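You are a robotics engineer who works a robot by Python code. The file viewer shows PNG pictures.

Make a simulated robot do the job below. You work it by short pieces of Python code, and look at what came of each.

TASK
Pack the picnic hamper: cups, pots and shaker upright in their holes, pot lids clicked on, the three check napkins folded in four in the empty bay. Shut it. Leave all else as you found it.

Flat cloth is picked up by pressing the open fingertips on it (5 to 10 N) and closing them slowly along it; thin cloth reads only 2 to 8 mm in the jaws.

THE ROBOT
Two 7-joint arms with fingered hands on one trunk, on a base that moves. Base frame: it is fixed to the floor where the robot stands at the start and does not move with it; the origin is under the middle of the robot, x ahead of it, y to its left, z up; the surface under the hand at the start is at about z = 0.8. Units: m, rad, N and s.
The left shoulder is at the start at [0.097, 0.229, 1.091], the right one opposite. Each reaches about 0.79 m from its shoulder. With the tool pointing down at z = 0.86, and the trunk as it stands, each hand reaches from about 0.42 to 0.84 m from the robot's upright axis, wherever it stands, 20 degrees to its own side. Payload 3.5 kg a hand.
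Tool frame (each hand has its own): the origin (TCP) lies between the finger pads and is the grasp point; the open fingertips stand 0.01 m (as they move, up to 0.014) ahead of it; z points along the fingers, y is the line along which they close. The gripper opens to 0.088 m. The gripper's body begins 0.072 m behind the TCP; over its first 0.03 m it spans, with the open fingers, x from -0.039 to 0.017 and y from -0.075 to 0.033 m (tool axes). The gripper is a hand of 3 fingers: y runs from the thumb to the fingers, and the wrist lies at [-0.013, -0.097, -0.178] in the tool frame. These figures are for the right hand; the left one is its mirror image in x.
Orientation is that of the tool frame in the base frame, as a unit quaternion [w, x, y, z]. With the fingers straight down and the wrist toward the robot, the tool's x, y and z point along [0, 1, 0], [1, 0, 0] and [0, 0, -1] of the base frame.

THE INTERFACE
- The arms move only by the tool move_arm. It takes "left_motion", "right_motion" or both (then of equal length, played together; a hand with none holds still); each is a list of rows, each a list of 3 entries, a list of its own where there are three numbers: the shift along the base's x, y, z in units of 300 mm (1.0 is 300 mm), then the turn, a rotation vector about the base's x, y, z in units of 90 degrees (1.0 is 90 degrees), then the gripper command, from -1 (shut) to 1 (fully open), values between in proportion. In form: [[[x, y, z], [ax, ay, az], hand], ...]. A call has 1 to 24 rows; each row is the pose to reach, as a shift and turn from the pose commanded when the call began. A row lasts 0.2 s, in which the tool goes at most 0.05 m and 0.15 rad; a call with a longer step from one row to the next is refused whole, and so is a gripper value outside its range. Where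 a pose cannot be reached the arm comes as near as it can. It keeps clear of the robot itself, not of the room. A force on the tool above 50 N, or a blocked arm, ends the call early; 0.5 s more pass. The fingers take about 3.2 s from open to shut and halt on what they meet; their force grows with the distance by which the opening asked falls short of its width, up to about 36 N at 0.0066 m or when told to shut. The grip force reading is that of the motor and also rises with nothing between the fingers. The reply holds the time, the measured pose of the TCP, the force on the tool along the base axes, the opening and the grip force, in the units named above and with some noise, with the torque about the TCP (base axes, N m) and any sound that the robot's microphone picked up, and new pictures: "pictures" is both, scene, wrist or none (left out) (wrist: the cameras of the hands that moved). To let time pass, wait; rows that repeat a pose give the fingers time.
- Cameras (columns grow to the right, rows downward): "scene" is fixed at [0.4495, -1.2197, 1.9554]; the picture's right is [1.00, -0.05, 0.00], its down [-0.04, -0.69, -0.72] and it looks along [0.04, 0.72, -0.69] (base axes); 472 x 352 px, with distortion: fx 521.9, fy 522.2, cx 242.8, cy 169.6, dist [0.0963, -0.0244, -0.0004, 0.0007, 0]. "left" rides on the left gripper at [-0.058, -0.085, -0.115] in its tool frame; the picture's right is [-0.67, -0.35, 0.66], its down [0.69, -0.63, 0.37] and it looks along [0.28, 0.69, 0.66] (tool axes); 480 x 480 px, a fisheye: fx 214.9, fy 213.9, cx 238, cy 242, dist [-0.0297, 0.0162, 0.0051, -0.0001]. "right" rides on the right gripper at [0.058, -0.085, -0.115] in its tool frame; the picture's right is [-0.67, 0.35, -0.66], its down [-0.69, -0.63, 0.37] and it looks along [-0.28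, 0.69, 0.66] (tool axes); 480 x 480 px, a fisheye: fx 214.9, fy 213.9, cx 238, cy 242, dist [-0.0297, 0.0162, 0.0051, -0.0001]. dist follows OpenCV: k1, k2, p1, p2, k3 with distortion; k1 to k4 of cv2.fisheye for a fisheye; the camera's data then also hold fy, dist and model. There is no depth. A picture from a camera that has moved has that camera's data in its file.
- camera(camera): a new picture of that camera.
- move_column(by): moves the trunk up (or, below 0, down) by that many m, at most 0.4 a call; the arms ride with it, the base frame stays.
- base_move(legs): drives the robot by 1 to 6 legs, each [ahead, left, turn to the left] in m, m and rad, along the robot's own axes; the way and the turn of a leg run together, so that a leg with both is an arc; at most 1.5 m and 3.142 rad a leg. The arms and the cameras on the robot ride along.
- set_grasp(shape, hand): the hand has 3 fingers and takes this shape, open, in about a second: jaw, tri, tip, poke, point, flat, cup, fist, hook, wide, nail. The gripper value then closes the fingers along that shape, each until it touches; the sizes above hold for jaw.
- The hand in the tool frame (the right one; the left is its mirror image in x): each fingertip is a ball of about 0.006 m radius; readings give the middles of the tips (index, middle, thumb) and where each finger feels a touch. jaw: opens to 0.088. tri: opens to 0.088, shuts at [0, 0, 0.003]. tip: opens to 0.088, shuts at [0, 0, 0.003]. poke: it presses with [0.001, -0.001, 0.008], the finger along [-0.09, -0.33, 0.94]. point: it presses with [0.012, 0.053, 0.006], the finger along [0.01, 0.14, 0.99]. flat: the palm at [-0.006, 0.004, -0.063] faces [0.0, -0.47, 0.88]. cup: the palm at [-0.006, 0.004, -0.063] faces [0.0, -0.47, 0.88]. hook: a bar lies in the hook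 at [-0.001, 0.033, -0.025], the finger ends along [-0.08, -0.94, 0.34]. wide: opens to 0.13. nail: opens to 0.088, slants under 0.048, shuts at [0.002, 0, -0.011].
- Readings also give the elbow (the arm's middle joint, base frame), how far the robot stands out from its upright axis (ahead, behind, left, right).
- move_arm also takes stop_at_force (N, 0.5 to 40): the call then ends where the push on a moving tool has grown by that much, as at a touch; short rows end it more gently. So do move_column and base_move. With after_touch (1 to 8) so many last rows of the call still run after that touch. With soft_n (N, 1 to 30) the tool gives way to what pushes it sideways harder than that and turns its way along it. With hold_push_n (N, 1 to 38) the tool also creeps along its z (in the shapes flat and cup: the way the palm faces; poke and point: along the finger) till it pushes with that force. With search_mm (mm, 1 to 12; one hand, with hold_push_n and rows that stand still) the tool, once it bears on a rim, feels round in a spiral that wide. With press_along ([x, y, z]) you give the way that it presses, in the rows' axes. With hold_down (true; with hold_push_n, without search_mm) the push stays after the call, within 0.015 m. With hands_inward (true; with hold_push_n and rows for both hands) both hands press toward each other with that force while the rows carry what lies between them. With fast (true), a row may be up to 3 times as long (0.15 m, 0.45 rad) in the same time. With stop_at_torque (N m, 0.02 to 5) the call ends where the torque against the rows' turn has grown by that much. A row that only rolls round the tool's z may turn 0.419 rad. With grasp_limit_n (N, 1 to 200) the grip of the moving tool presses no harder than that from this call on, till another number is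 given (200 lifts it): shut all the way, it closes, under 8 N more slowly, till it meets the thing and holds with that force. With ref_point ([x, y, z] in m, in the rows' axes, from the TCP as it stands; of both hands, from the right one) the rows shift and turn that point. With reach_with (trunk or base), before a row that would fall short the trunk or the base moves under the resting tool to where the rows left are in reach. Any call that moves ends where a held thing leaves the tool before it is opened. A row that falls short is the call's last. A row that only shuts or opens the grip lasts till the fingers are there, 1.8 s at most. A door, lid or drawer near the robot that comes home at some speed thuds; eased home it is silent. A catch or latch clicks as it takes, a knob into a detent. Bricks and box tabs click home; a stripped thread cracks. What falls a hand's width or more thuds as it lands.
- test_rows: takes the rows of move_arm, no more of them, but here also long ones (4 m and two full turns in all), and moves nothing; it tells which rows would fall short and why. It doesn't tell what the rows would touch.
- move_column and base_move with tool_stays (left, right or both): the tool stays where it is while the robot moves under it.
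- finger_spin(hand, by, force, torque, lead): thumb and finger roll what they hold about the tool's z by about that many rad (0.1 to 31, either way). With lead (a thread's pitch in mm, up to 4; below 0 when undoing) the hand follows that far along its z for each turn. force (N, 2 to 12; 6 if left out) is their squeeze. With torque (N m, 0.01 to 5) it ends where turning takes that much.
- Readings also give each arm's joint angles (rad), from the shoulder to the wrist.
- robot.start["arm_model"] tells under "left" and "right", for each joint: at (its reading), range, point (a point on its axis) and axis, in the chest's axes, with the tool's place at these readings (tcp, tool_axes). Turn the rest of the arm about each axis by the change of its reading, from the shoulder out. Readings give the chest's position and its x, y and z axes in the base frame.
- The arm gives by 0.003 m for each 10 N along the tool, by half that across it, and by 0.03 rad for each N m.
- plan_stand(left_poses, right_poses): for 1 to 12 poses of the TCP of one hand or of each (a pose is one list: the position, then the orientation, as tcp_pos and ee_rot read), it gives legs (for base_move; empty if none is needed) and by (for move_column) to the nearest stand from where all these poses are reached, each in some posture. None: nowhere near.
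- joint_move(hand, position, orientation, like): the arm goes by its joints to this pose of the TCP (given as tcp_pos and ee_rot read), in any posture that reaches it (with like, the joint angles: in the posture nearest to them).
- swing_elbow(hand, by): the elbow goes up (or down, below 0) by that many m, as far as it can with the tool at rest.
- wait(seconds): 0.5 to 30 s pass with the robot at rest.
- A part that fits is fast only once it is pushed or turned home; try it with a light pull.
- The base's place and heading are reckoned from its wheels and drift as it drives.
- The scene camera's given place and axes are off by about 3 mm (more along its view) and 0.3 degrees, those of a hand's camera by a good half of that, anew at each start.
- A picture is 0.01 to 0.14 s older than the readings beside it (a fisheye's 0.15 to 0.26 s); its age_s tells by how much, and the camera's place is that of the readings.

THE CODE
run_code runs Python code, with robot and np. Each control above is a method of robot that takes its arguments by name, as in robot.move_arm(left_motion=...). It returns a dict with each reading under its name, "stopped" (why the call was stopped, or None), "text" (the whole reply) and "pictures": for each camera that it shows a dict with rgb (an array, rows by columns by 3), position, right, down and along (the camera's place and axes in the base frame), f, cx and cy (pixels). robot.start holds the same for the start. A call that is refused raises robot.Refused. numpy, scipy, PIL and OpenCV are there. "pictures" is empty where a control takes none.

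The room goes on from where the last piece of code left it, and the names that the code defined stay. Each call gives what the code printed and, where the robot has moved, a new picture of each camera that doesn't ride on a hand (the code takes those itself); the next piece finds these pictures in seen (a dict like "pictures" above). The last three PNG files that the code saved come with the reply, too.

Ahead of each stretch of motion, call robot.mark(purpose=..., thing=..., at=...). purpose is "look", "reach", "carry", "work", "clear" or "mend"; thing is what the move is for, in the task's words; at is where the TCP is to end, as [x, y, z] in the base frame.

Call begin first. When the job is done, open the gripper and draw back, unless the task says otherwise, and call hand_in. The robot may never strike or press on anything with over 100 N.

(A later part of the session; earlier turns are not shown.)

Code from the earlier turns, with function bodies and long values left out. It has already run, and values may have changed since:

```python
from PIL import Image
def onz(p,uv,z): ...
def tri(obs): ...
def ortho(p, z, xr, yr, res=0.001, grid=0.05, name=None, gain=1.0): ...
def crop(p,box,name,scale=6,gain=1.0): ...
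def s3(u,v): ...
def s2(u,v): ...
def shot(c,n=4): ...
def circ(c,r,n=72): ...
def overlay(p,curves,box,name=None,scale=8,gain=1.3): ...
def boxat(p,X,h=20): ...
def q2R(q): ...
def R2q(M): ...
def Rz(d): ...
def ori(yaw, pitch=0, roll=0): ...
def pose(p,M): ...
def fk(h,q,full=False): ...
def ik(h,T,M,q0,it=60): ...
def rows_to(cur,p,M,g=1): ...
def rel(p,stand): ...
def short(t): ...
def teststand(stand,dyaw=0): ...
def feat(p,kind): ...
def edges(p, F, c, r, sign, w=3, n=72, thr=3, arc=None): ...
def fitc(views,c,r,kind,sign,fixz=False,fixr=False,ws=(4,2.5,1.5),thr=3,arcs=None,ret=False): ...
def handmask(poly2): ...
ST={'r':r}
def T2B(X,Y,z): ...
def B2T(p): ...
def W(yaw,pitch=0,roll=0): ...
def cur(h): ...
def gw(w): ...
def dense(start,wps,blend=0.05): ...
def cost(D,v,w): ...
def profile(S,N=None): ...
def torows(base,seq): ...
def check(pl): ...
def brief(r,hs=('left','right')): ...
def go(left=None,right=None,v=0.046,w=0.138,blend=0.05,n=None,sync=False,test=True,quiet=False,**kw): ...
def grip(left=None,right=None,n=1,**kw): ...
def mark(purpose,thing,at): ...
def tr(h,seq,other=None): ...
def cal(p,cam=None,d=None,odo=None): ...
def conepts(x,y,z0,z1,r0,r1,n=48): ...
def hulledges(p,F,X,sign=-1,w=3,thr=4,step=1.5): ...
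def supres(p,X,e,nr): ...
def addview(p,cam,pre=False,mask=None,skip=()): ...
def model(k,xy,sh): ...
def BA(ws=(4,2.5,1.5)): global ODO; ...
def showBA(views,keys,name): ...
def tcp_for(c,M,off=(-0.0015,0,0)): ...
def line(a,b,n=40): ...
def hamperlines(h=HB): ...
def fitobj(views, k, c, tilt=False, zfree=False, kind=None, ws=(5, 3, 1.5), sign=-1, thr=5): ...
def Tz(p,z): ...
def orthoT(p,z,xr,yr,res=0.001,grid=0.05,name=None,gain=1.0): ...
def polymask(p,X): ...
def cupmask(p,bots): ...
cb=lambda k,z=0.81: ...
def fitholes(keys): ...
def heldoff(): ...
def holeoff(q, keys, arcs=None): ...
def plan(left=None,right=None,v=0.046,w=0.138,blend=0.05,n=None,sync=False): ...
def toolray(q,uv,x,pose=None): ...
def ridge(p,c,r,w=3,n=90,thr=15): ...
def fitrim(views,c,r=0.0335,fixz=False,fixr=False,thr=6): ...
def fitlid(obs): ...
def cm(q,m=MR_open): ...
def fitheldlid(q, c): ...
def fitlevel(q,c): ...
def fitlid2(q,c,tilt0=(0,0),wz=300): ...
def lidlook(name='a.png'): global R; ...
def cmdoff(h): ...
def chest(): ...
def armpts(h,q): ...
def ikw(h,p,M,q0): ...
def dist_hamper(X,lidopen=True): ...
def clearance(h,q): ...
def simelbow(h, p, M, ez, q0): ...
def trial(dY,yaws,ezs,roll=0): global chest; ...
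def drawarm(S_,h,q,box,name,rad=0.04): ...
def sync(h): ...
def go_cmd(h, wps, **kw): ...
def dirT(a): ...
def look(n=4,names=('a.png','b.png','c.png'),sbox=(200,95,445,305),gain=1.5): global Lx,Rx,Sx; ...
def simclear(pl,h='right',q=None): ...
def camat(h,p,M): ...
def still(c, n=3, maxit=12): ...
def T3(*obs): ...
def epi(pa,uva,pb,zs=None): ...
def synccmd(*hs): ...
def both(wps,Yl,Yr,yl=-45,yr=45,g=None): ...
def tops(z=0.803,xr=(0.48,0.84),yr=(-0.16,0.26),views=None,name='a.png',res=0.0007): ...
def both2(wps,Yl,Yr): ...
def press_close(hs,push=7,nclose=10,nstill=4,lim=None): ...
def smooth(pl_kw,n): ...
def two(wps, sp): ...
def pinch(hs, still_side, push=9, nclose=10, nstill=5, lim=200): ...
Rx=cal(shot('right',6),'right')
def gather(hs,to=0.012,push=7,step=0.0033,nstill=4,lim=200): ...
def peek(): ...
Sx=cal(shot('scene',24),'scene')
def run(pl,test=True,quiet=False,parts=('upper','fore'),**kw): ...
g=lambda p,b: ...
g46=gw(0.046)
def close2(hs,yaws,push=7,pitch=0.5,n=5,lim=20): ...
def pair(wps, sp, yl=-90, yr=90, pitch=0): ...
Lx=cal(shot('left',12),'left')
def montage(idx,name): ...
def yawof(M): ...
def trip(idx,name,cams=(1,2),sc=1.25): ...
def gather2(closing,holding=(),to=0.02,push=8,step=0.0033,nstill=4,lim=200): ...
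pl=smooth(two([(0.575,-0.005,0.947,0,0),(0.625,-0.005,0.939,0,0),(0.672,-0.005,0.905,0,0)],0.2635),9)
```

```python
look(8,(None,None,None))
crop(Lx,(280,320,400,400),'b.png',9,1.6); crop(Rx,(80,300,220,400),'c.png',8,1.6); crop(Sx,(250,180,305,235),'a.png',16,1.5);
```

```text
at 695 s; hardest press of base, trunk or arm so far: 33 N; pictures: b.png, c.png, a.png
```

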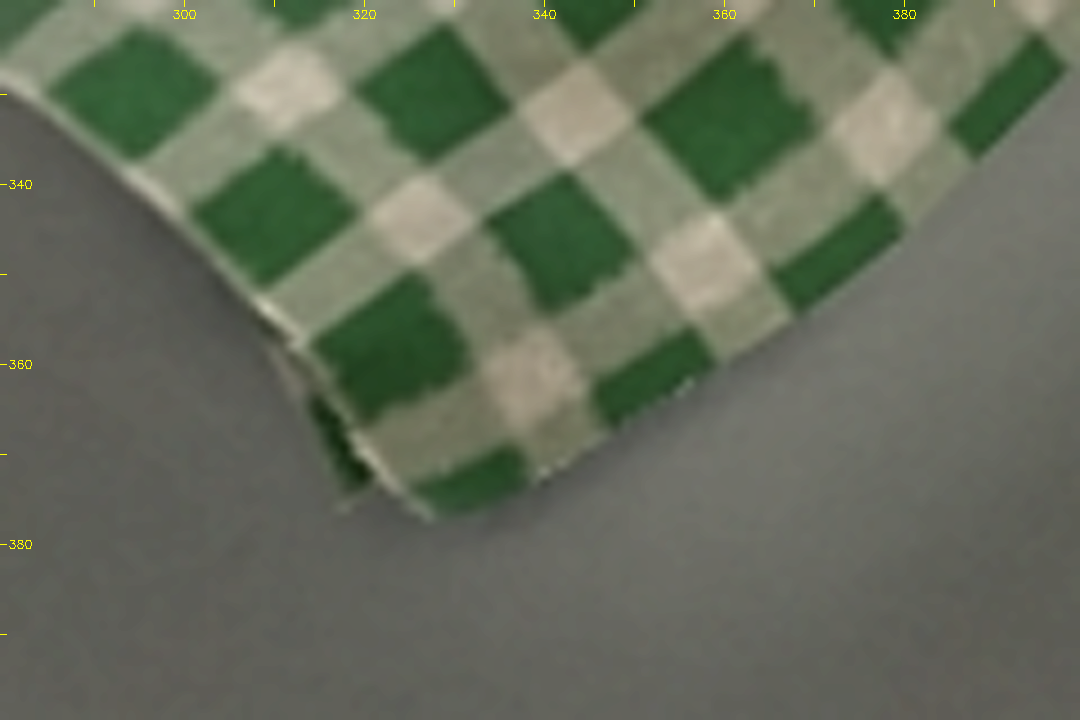

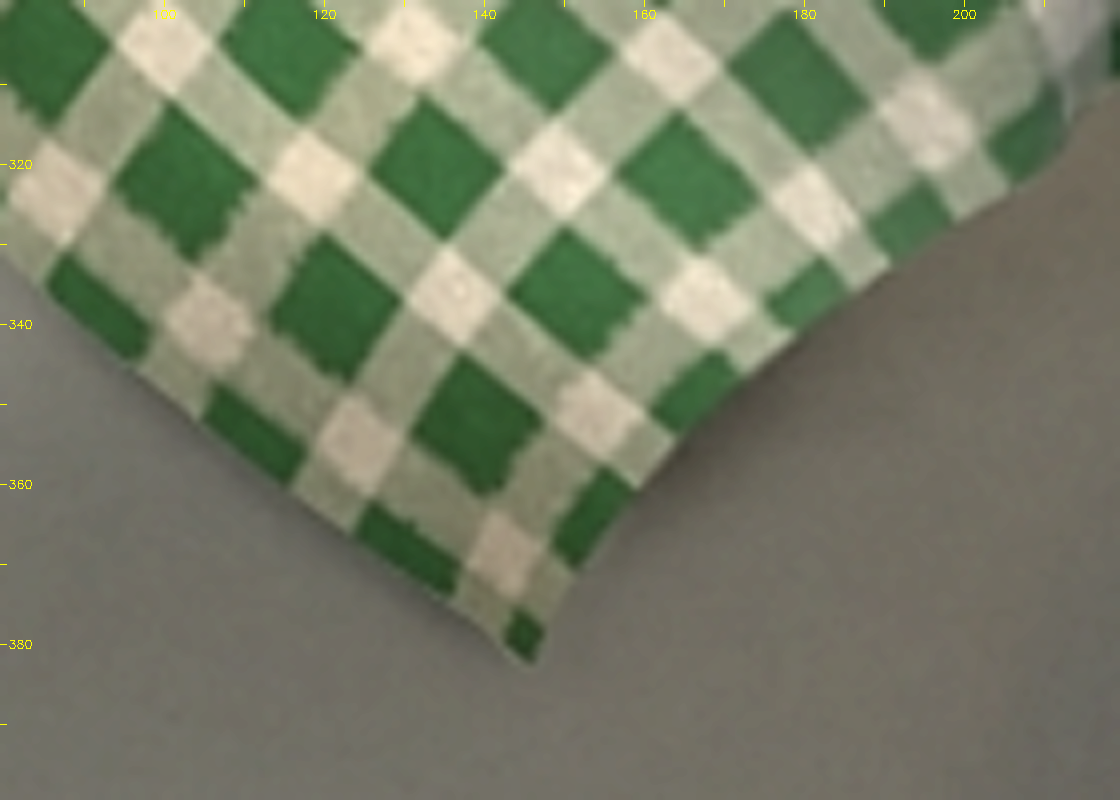

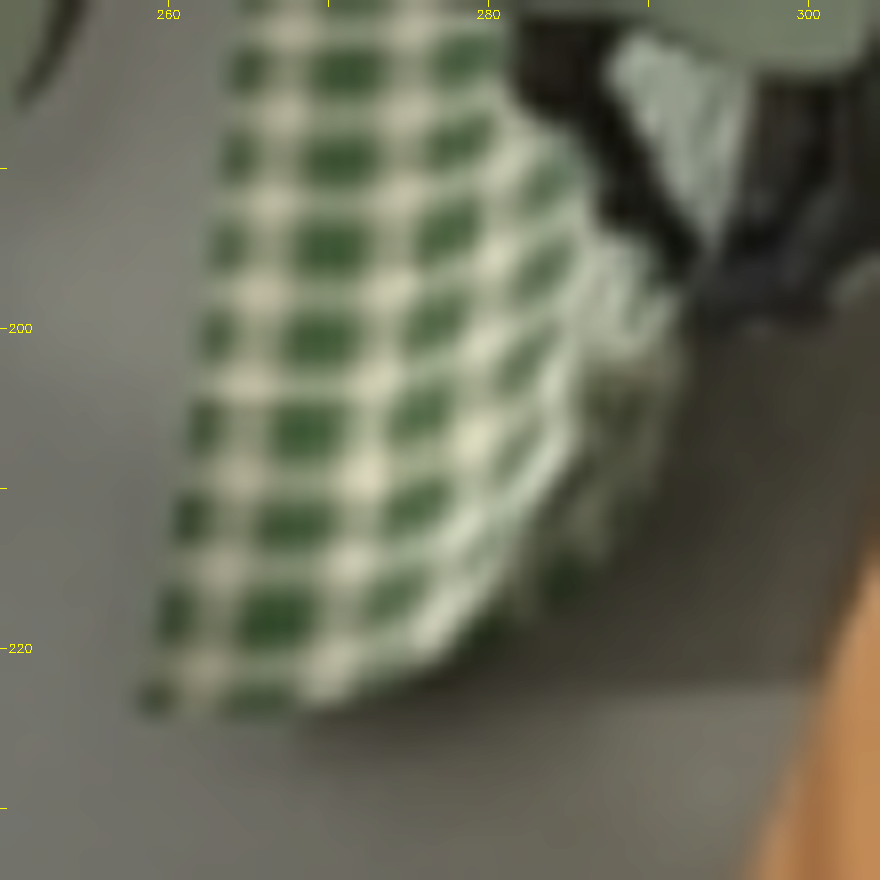

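```python
mark('work','green napkin',T2B(0.717,-0.005,0.848))
pl=smooth(two([(0.702,-0.005,0.875,0,0),(0.717,-0.005,0.848,0,0)],0.2635),6); print(check(pl),simclear(pl,'right'))
r=run(pl,quiet=True); print(r['stopped'])
mark('clear','green napkin',T2B(0.717,-0.005,0.85))
grip(left=g46,right=g46,grasp_limit_n=200)
still('right'); look(4,(None,'b.png','c.png'))
ims=[orthoT(q,0.805,(0.54,0.78),(-0.20,0.20),0.0006,0.02,None,1.6) for q in (Sx,Rx,Lx)]
Image.fromarray(np.hstack(ims)).save('a.png')
```

```text
[] ((0.103, 'fore'), array([ 1.67,  1.  , -1.45,  1.82,  1.33, -1.38,  1.78]))
None
t=698.7 stopped=None
 left p=[0.7275 0.0205 0.8483] T=[0.7167 0.1266 0.8483] F=[0.8 0.7 1.8] w=0.0458 gf=0.0 elbowT=[0.47 0.38 1.09] q=[ 1.7   1.01 -1.48  1.82  1.33 -1.34  1.75]
 right p=[ 0.6893 -0.2395  0.8479] T=[ 0.7169 -0.1362  0.8479] F=[ 0.8 -0.7 -0.1] w=0.0458 gf=0.0 elbowT=[ 0.49 -0.4   1.09] q=[ 1.67  1.01 -1.44  1.83  1.34 -1.39  1.79]
  left_mean force: [0.8, 0.72, 1.76]
  right_mean force: [0.83, -0.78, -0.12]
  left joints allow a turn about the tool's z of: [2.443, -1.745]
  right joints allow a turn about the tool's z of: [1.745, -2.618]
  hardest press of base, trunk or arm so far: 33 N
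  stops so far: 1
at 699 s; hardest press of base, trunk or arm so far: 33 N; pictures: scene, b.png, c.png
```

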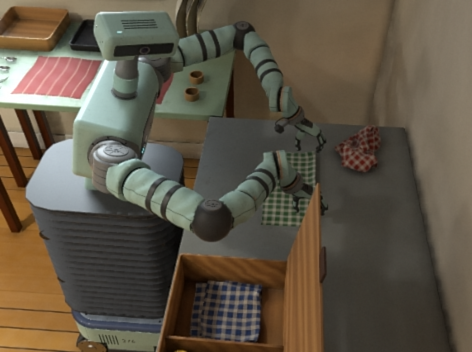

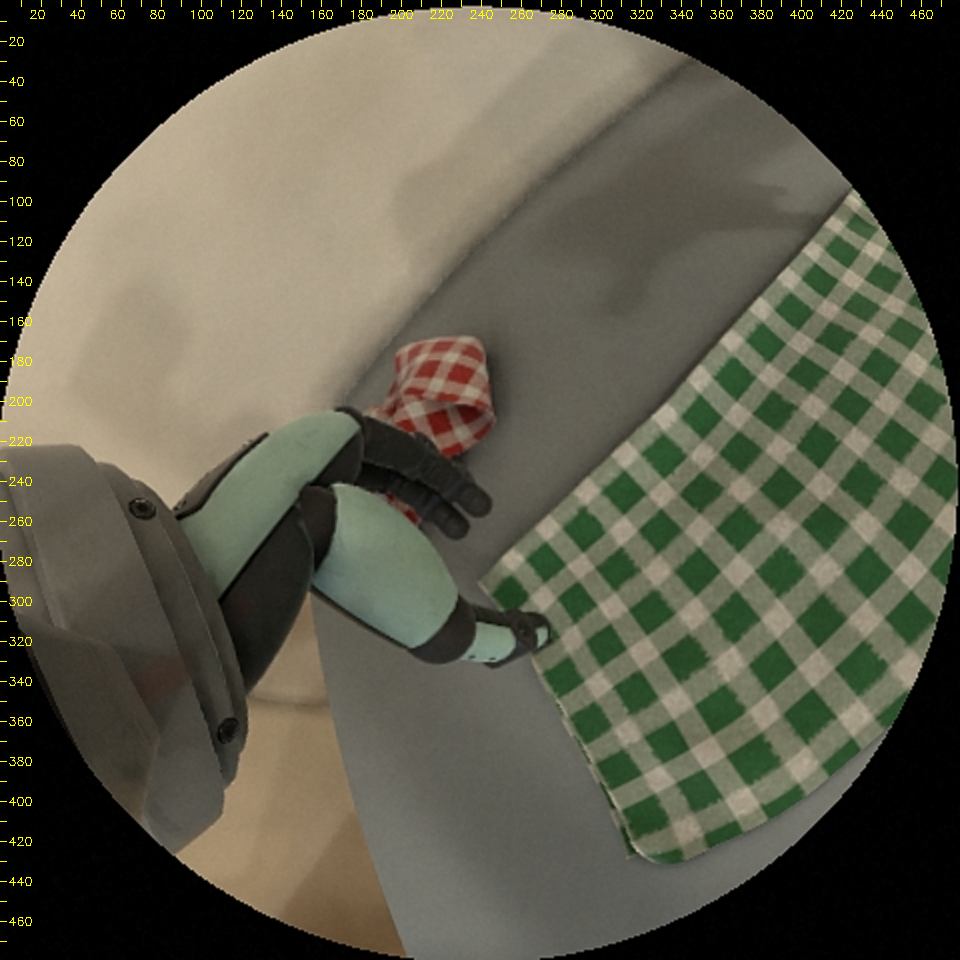

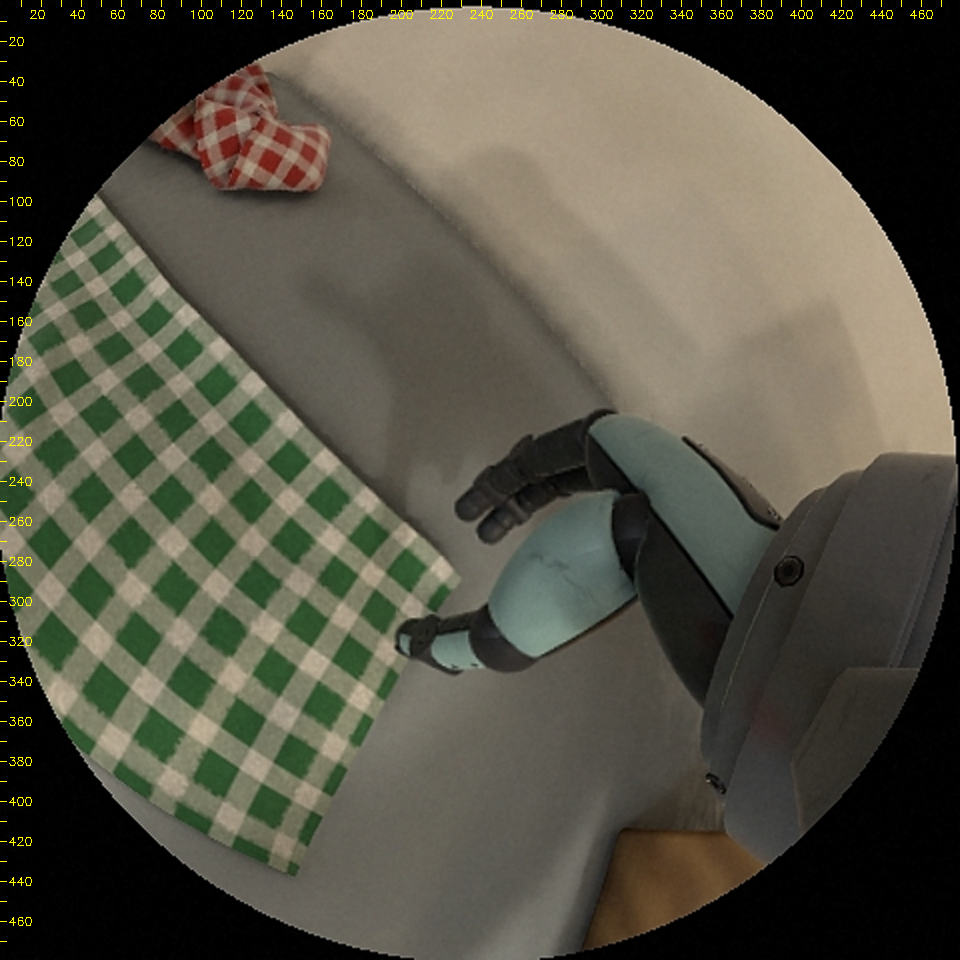

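```python
tops(0.806,(0.54,0.78),(-0.20,0.20),name='a.png',res=0.0005)
orthoT(Sx,0.806,(0.54,0.78),(-0.20,0.20),0.0004,0.02,'b.png',1.6);
```

```text
at 699 s; hardest press of base, trunk or arm so far: 33 N; pictures: a.png, b.png
```

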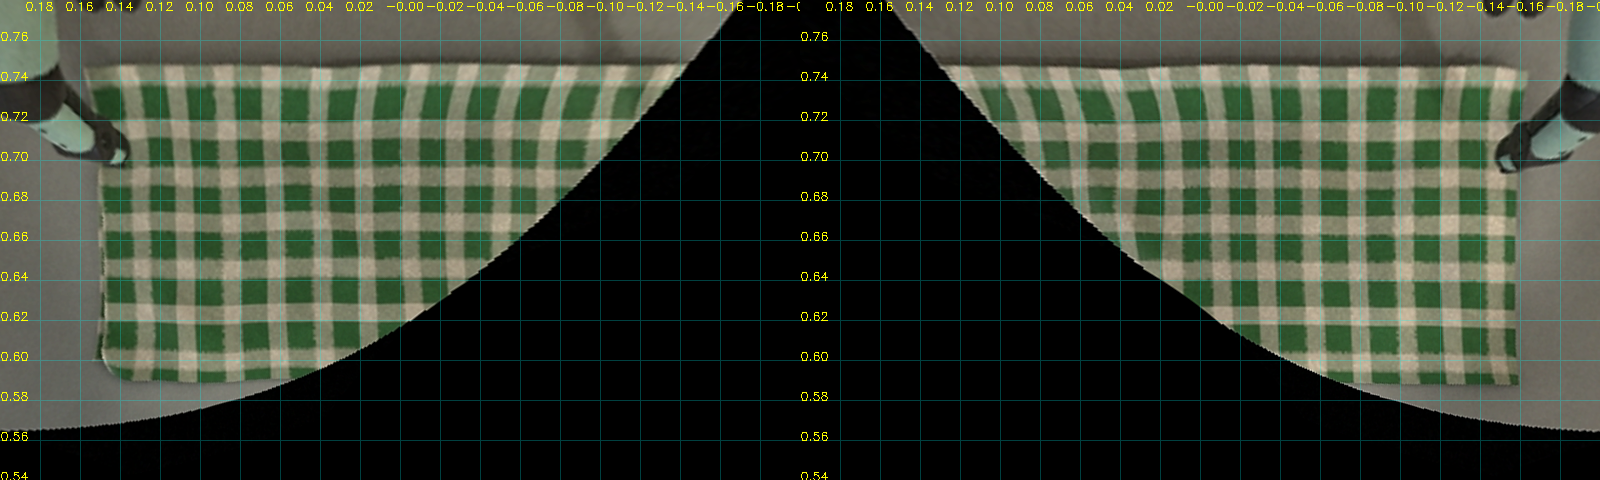

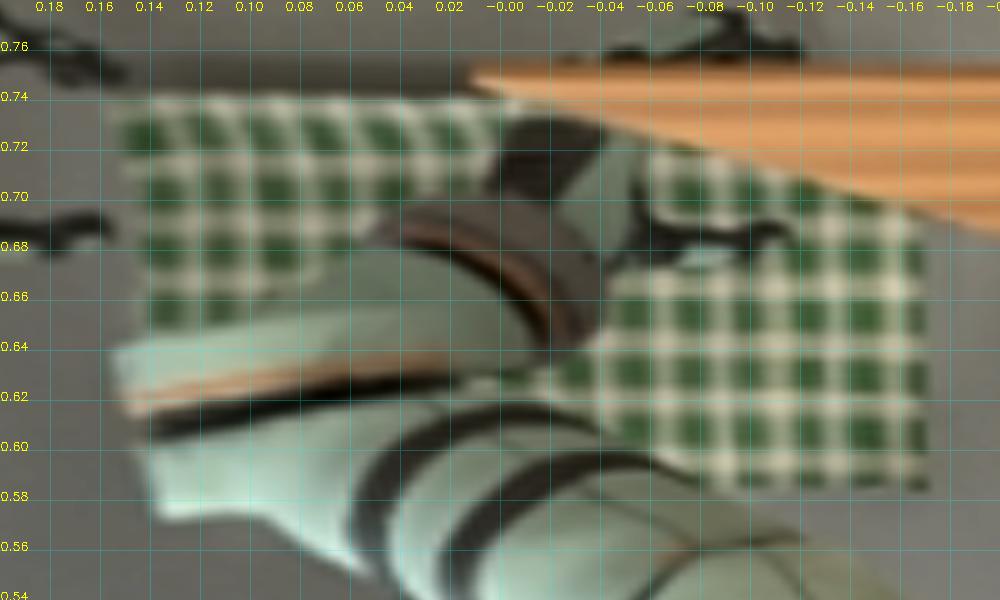

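```python
YM=-0.0045; g50=gw(0.05)
mark('reach','green napkin',T2B(0.67,YM,0.812))
pl=smooth(dict(left=[(T2B(0.645,0.07,0.862),W(-50,1),g50),(T2B(0.623,YM-0.003,0.835),W(-90,1.3),g50),(T2B(0.623,YM-0.003,0.815),W(-90,1.3),g50)],
               right=[(T2B(0.72,-0.075,0.862),W(50,1),g50),(T2B(0.72,YM+0.003,0.835),W(90,1.9),g50),(T2B(0.72,YM+0.003,0.815),W(90,1.9),g50)]),14)
print(len(pl['left']),check(pl),simclear(pl,'right'))
run(pl,quiet=True)
mark('work','green napkin',T2B(0.67,YM,0.811))
r=gather(('left','right'),to=0.02,push=8,nstill=4)
look(4,(None,None,None)); crop(Lx,(130,190,380,440),'b.png',4,1.6); crop(Rx,(40,170,290,420),'c.png',4,1.6)
tops(0.805,(0.54,0.78),(-0.20,0.20),name='a.png',res=0.0005)
```

```text
21 [] ((0.066, 'upper'), array([ 1.53,  0.58, -1.16,  1.1 ,  2.23, -1.22, -0.56]))
t=709.0 stopped=None
 left p=[ 0.6148 -0.0992  0.8098] T=[ 0.6227 -0.0083  0.8098] F=[-0.1 -0.9 10.3] w=0.0098 gf=1.4 elbowT=[0.49 0.34 1.03] q=[ 1.51  0.79 -1.29  1.64  2.03 -0.99 -0.3 ]
 right p=[ 0.7115 -0.1057  0.8093] T=[ 7.193e-01 -6.000e-04  8.093e-01] F=[-0.9 -0.3 10.5] w=0.0109 gf=1.3 elbowT=[ 0.51 -0.3   1.  ] q=[ 1.5   0.56 -1.11  1.1   2.18 -1.24 -0.55]
  left_mean force: [0.42, -1.0, 6.51]
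  right_mean force: [0.29, 0.55, 6.62]
  left joints allow a turn about the tool's z of: [1.396, -2.443]
  right joints allow a turn about the tool's z of: [1.396, -0.524]
  hardest press of base, trunk or arm so far: 33 N
  stops so far: 1
left [[-0.005, 0.0104, 0.003], [0.0104, 0.0109, 0.0023], [-0.0006, -0.0066, 0.0011]]
right [[0.0048, 0.0092, 0.002], [-0.0105, 0.0111, 0.0023], [0.0007, -0.0044, 0.0013]]
at 709 s; hardest press of base, trunk or arm so far: 33 N; pictures: scene, b.png, c.png, a.png
```

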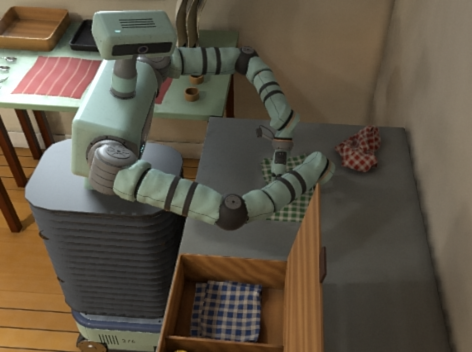

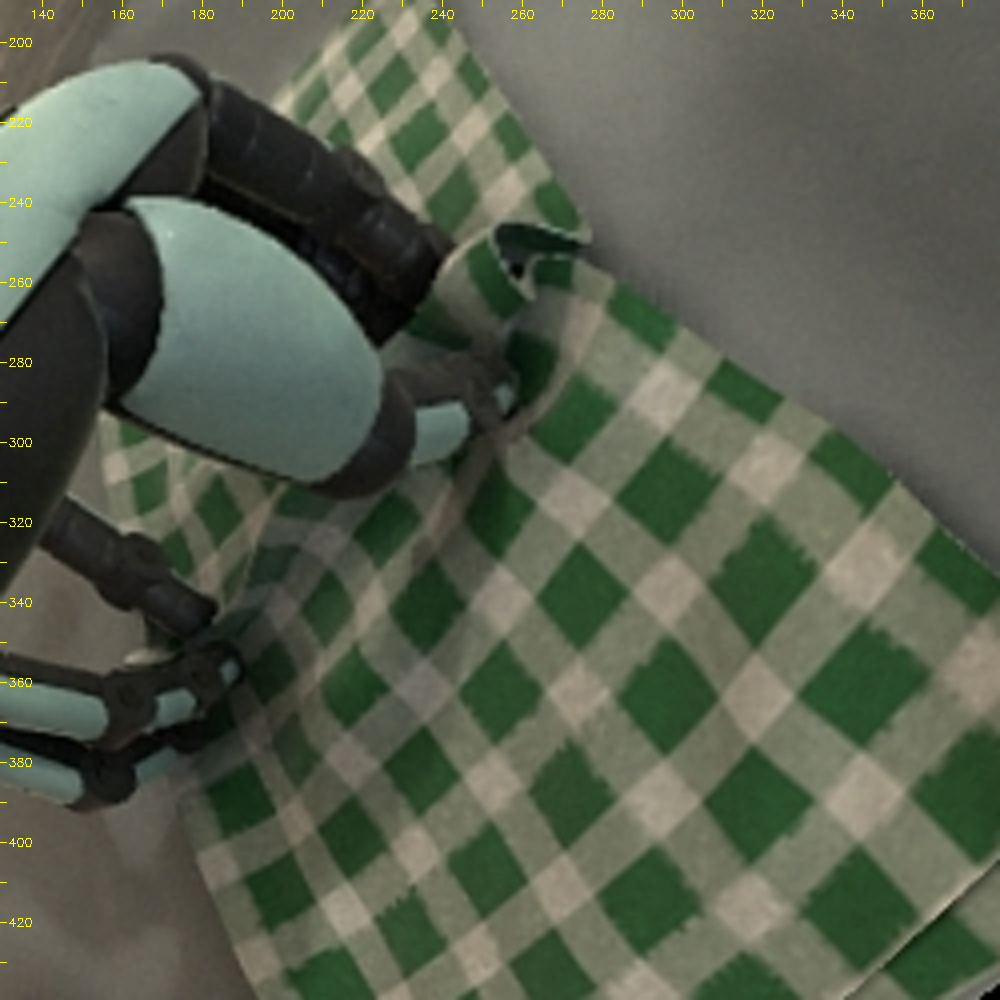

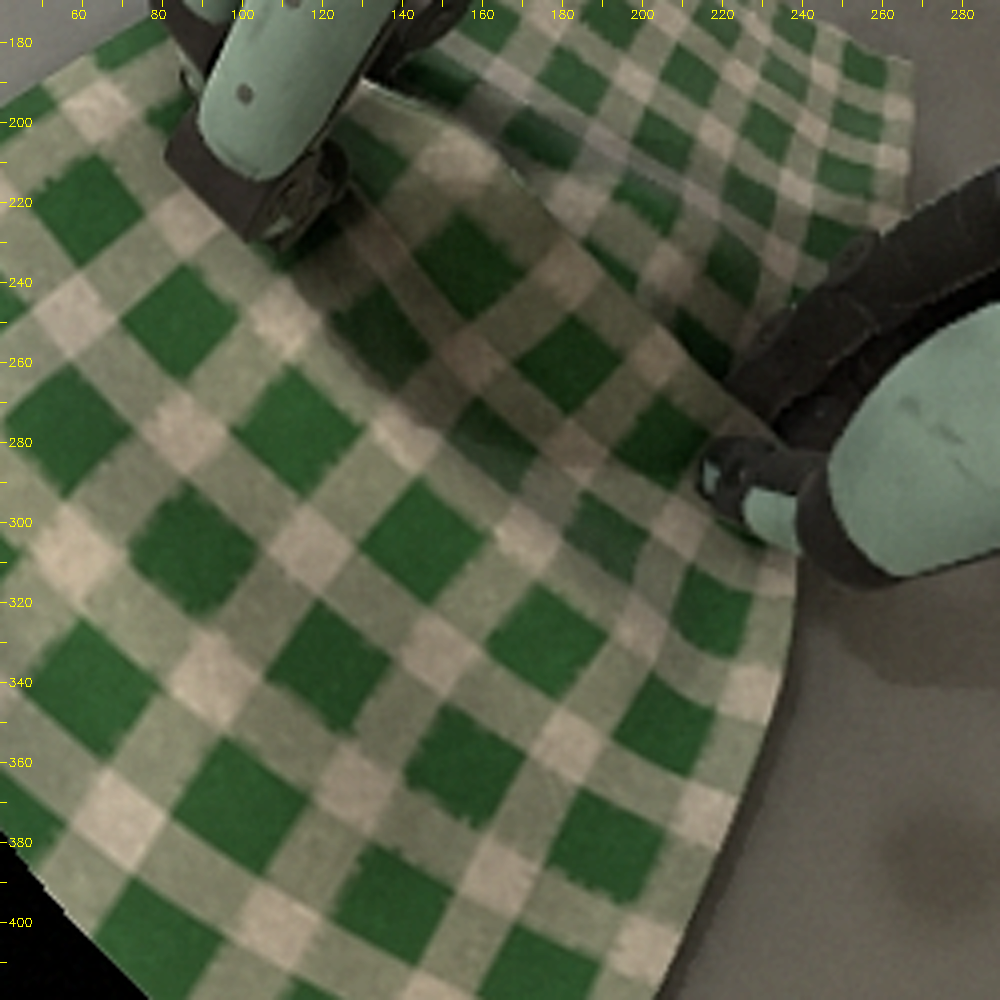

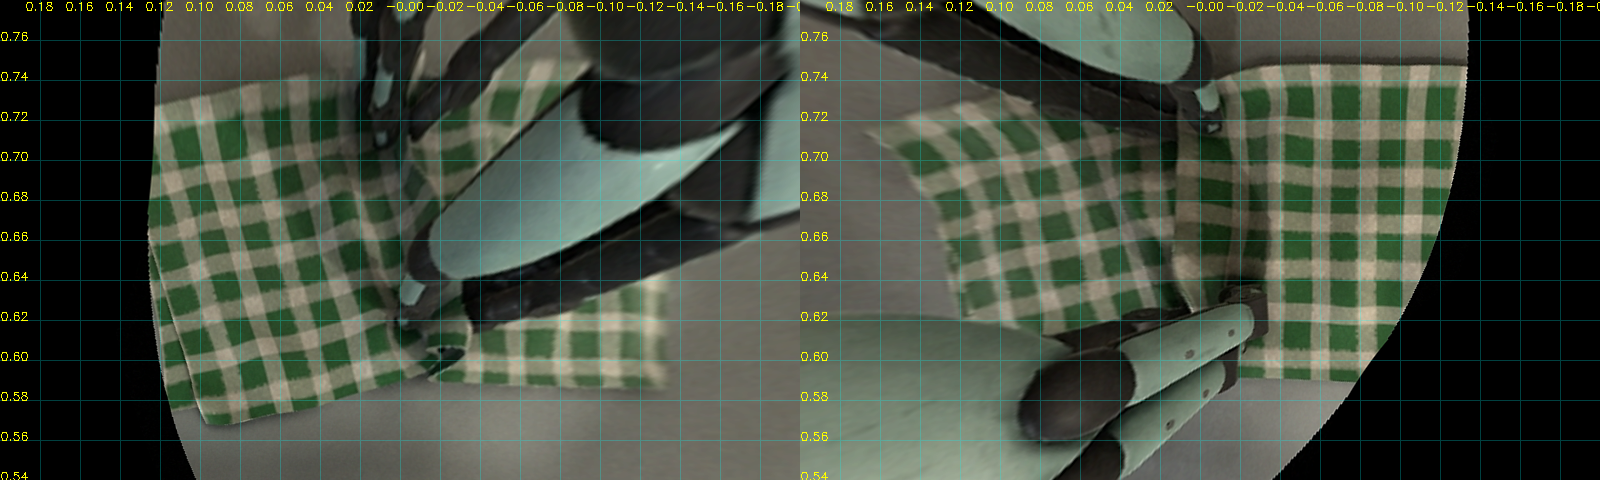

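```python
synccmd('left','right')
r=close2(('left','right'),dict(left=-90,right=90),lim=20)
look(4,(None,None,None)); crop(Lx,(190,200,330,340),'b.png',7,1.7); crop(Rx,(40,170,290,420),'c.png',4,1.6);
```

```text
t=712.3 stopped=None
 left p=[ 0.6153 -0.0989  0.8098] T=[ 0.6231 -0.008   0.8098] F=[ 0.2 -0.6  8.5] w=0.0056 gf=20.1 elbowT=[0.49 0.34 1.03] q=[ 1.52  0.78 -1.3   1.64  2.03 -1.   -0.28]
 right p=[ 0.7128 -0.1056  0.81  ] T=[ 7.206e-01 -3.000e-04  8.100e-01] F=[ 3.1 -0.1  8.9] w=0.0053 gf=20.3 elbowT=[ 0.52 -0.29  1.01] q=[ 1.52  0.55 -1.13  1.09  2.17 -1.26 -0.52]
  left_mean force: [-0.32, -0.12, 6.91]
  right_mean force: [0.47, -0.35, 7.04]
  left joints allow a turn about the tool's z of: [1.222, -2.443]
  right joints allow a turn about the tool's z of: [1.222, -0.524]
  hardest press of base, trunk or arm so far: 33 N
  stops so far: 1
left [[-0.0038, 0.0075, 0.0026], [0.01, 0.0071, 0.002], [0.0003, -0.0055, 0.0005]]
right [[0.0075, 0.0061, 0.0026], [-0.0076, 0.0084, 0.0039], [0.0016, -0.0065, 0.001]]
at 713 s; hardest press of base, trunk or arm so far: 33 N; pictures: scene, b.png, c.png
```

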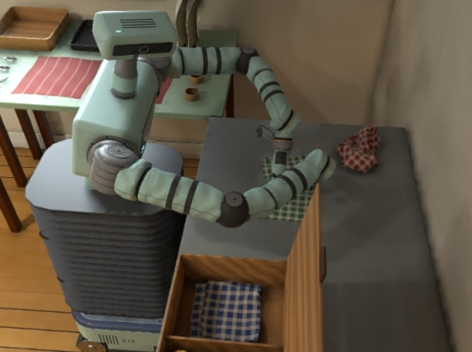

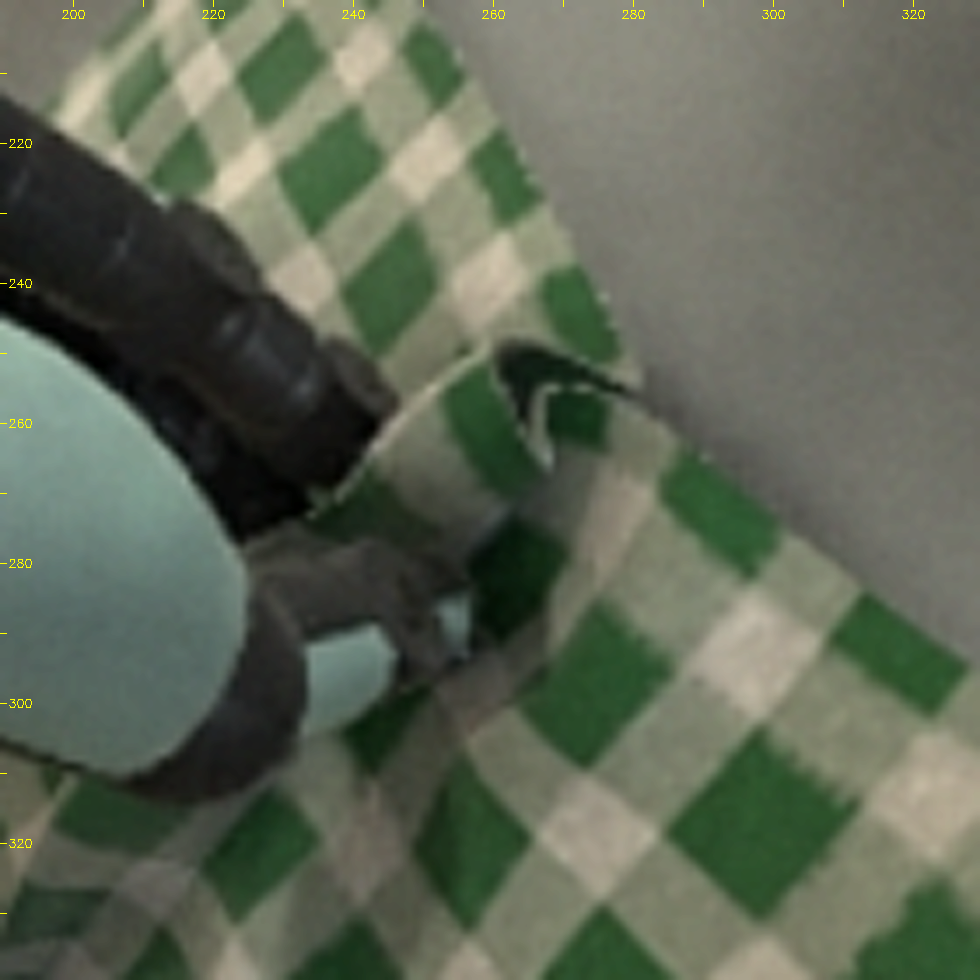

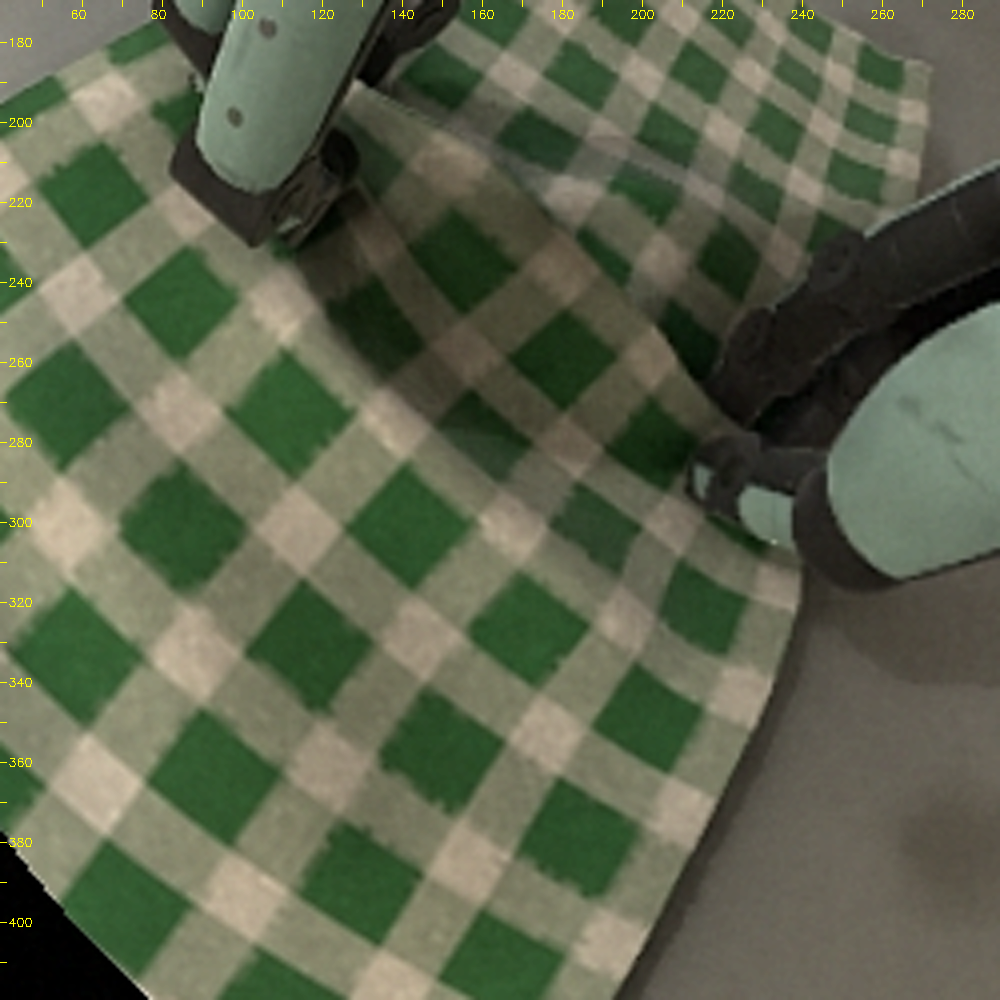

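```python
synccmd('left','right')
SP=0.098
mark('work','green napkin',T2B(0.53,-0.06,1.095))
pl=smooth(pair([(0.671,-0.005,0.93),(0.605,-0.03,1.06),(0.53,-0.06,1.095)],SP),16)
print(check(pl),simclear(pl,'right'))
r=run(pl)
still('scene'); look(4,(None,None,None)); crop(Sx,(190,70,320,210),'a.png',7,1.5); crop(Lx,(150,220,370,400),'b.png',5,1.5); crop(Rx,(50,150,260,370),'c.png',5,1.5);
```

```text
[] ((0.066, 'upper'), array([ 1.93,  1.08, -1.02,  1.74,  2.61, -1.55,  0.09]))
t=716.2 stopped=None
 left p=[ 0.4672 -0.1299  1.0954] T=[ 0.4812 -0.0603  1.0954] F=[0.1 1.7 0.6] w=0.0053 gf=20.7 elbowT=[0.47 0.32 1.22] q=[ 2.18  0.9  -1.16  1.93  2.47 -1.26  0.36]
 right p=[ 0.5642 -0.1441  1.096 ] T=[ 0.5792 -0.0601  1.096 ] F=[ 1.   0.9 -0.1] w=0.0032 gf=20.7 elbowT=[ 0.47 -0.4   1.17] q=[ 1.93  1.07 -1.    1.74  2.61 -1.57  0.12]
  left joints allow a turn about the tool's z of: [0.698, -1.047]
  right joints allow a turn about the tool's z of: [1.396, -0.349]
  hardest press of base, trunk or arm so far: 33 N
  stops so far: 1
at 717 s; hardest press of base, trunk or arm so far: 33 N; pictures: scene, a.png, b.png, c.png
```

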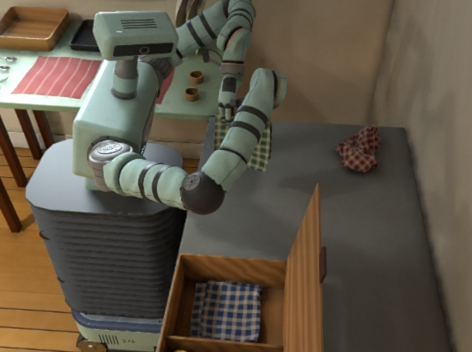

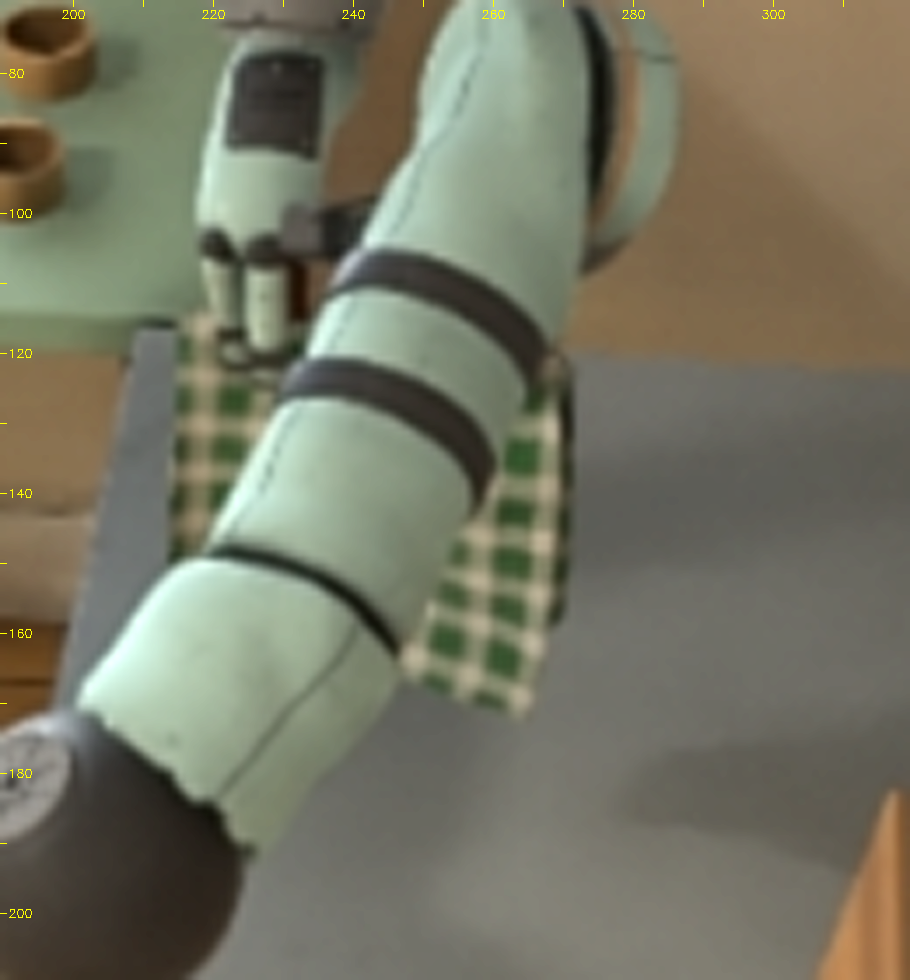

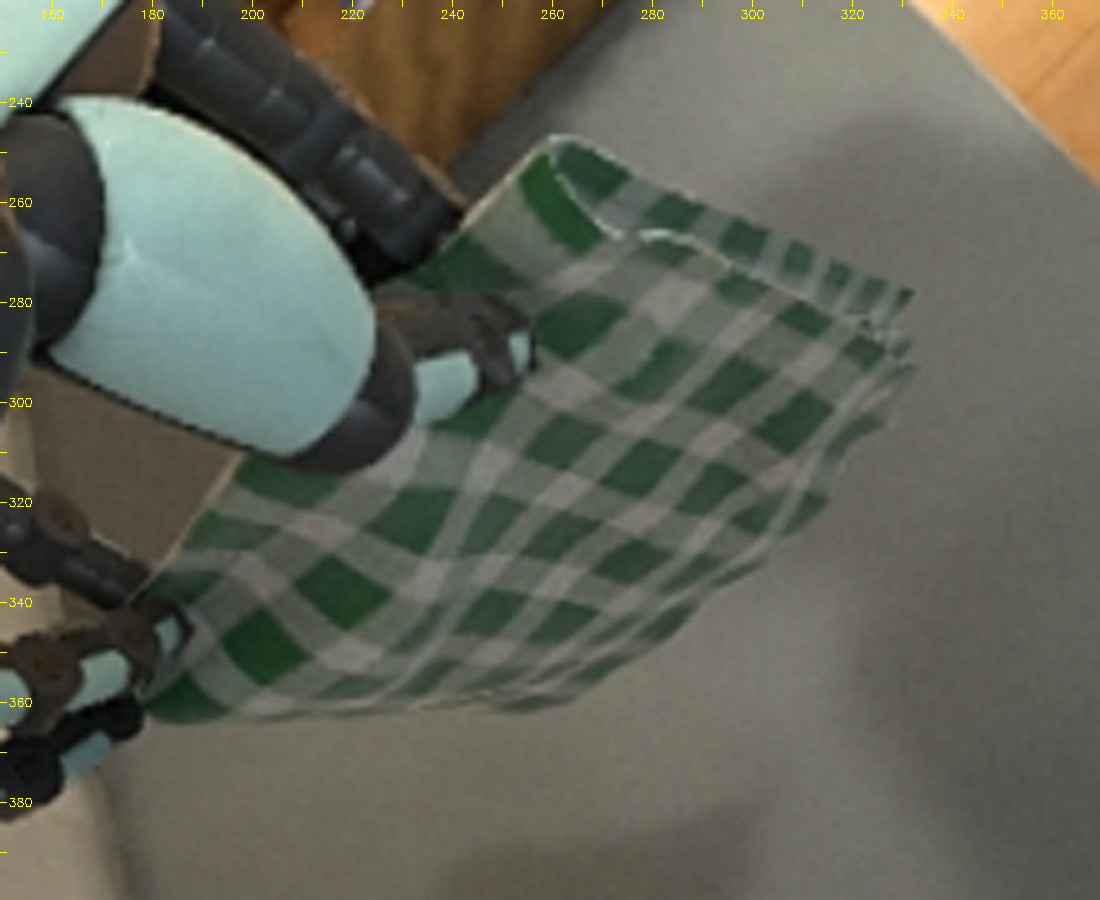

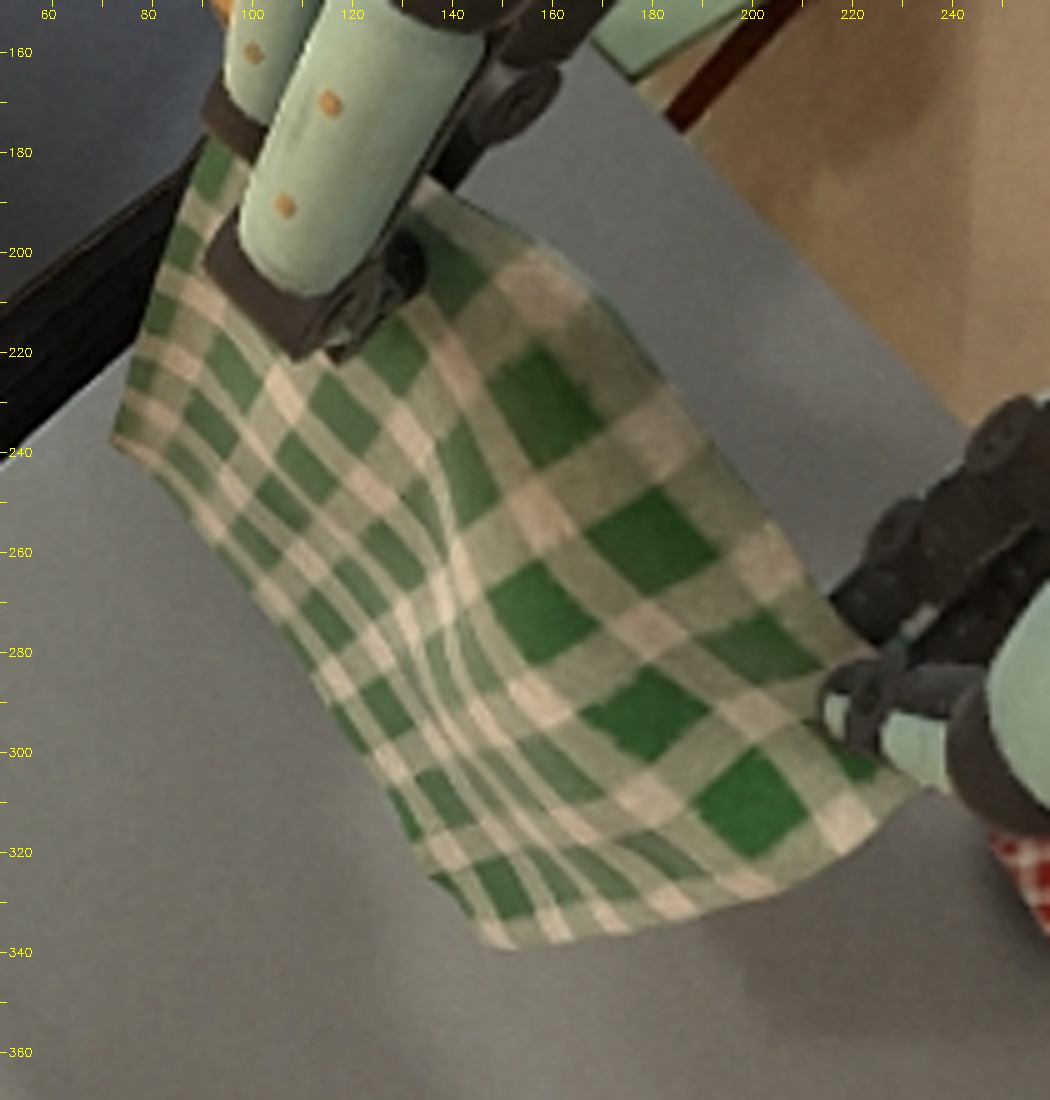

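```python
mark('carry','green napkin',T2B(0.53,-0.42,1.095))
r=robot.base_move(legs=[[0,-0.36,0]]); ST['r']=r; brief(r); print(B2T(np.r_[r['robot x, y, heading'][:2],0]),r['robot x, y, heading'])
look(4,(None,None,None))
tops(0.918,(0.36,0.70),(-0.66,-0.32),name='a.png',res=0.0005)
```

```text
t=719.8 stopped=None
 left p=[ 0.4223 -0.4811  1.0956] T=[ 0.4881 -0.4142  1.0956] F=[1.5 0.  1.2] w=0.0053 gf=20.1 elbowT=[ 0.47 -0.04  1.22] q=[ 2.18  0.9  -1.16  1.93  2.47 -1.26  0.35]
 right p=[ 0.5183 -0.4956  1.0956] T=[ 0.5851 -0.4146  1.0956] F=[-1.9  0.6  0.7] w=0.0032 gf=19.8 elbowT=[ 0.48 -0.75  1.17] q=[ 1.93  1.07 -1.    1.74  2.6  -1.57  0.13]
  hardest press of base, trunk or arm so far: 33 N
  stops so far: 1
[ 0.1187281  -0.37002535  0.        ] [0.0634, -0.3834, -0.134]
at 725 s; hardest press of base, trunk or arm so far: 33 N; pictures: scene, a.png
```

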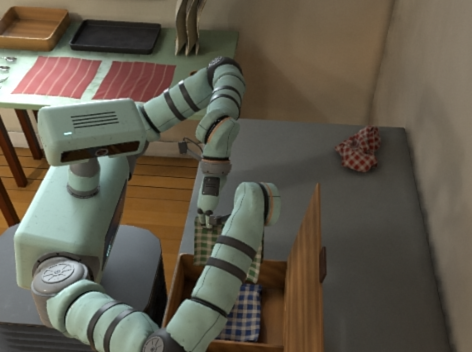

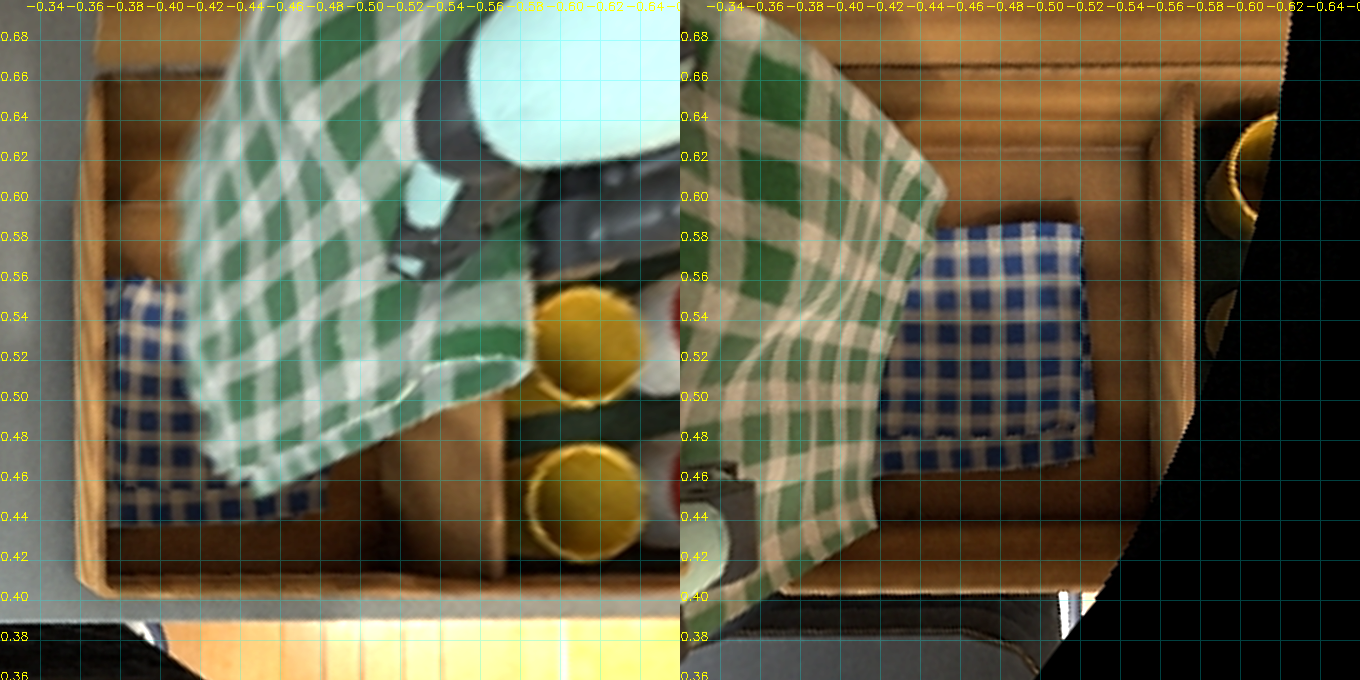

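```python
XM=0.537
mark('carry','green napkin',T2B(XM,-0.44,0.876))
pl1=smooth(pair([(XM,-0.48,1.048),(XM,-0.52,1.003),(XM,-0.553,0.966),(XM,-0.552,0.951)],SP),12)
print(check(pl1),simclear(pl1,'right'))
r=run(pl1,quiet=True); print(r['stopped'])
pl2=smooth(pair([(XM,-0.52,0.948),(XM,-0.478,0.93)],SP),7)
r=run(pl2)
look(4,(None,None,None)); crop(Lx,(130,190,380,440),'b.png',4,1.8); crop(Rx,(20,170,270,420),'c.png',4,1.6)
tops(0.812,(0.38,0.68),(-0.62,-0.34),name='a.png',res=0.0004)
```

```text
[] ((0.01, 'fing'), array([ 1.39,  1.43, -0.91,  1.96,  2.52, -1.39, -0.35]))
None
t=731.5 stopped=None
 left p=[ 0.4132 -0.5438  0.9294] T=[ 0.4882 -0.4776  0.9294] F=[ 0.3 -0.6  0.6] w=0.0053 gf=19.9 elbowT=[ 0.52 -0.1   1.15] q=[ 1.99  0.65 -1.41  2.    1.87 -0.91  0.48]
 right p=[ 0.51   -0.5581  0.9303] T=[ 0.5861 -0.4776  0.9303] F=[-1.2  0.4  0.3] w=0.0032 gf=20.0 elbowT=[ 0.44 -0.82  1.08] q=[ 1.48  1.22 -0.99  2.    2.3  -1.29 -0.14]
  left joints allow a turn about the tool's z of: [1.396, -1.92]
  right joints allow a turn about the tool's z of: [1.396, -0.873]
  hardest press of base, trunk or arm so far: 33 N
  stops so far: 1
at 737 s; hardest press of base, trunk or arm so far: 33 N; pictures: scene, b.png, c.png, a.png
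```

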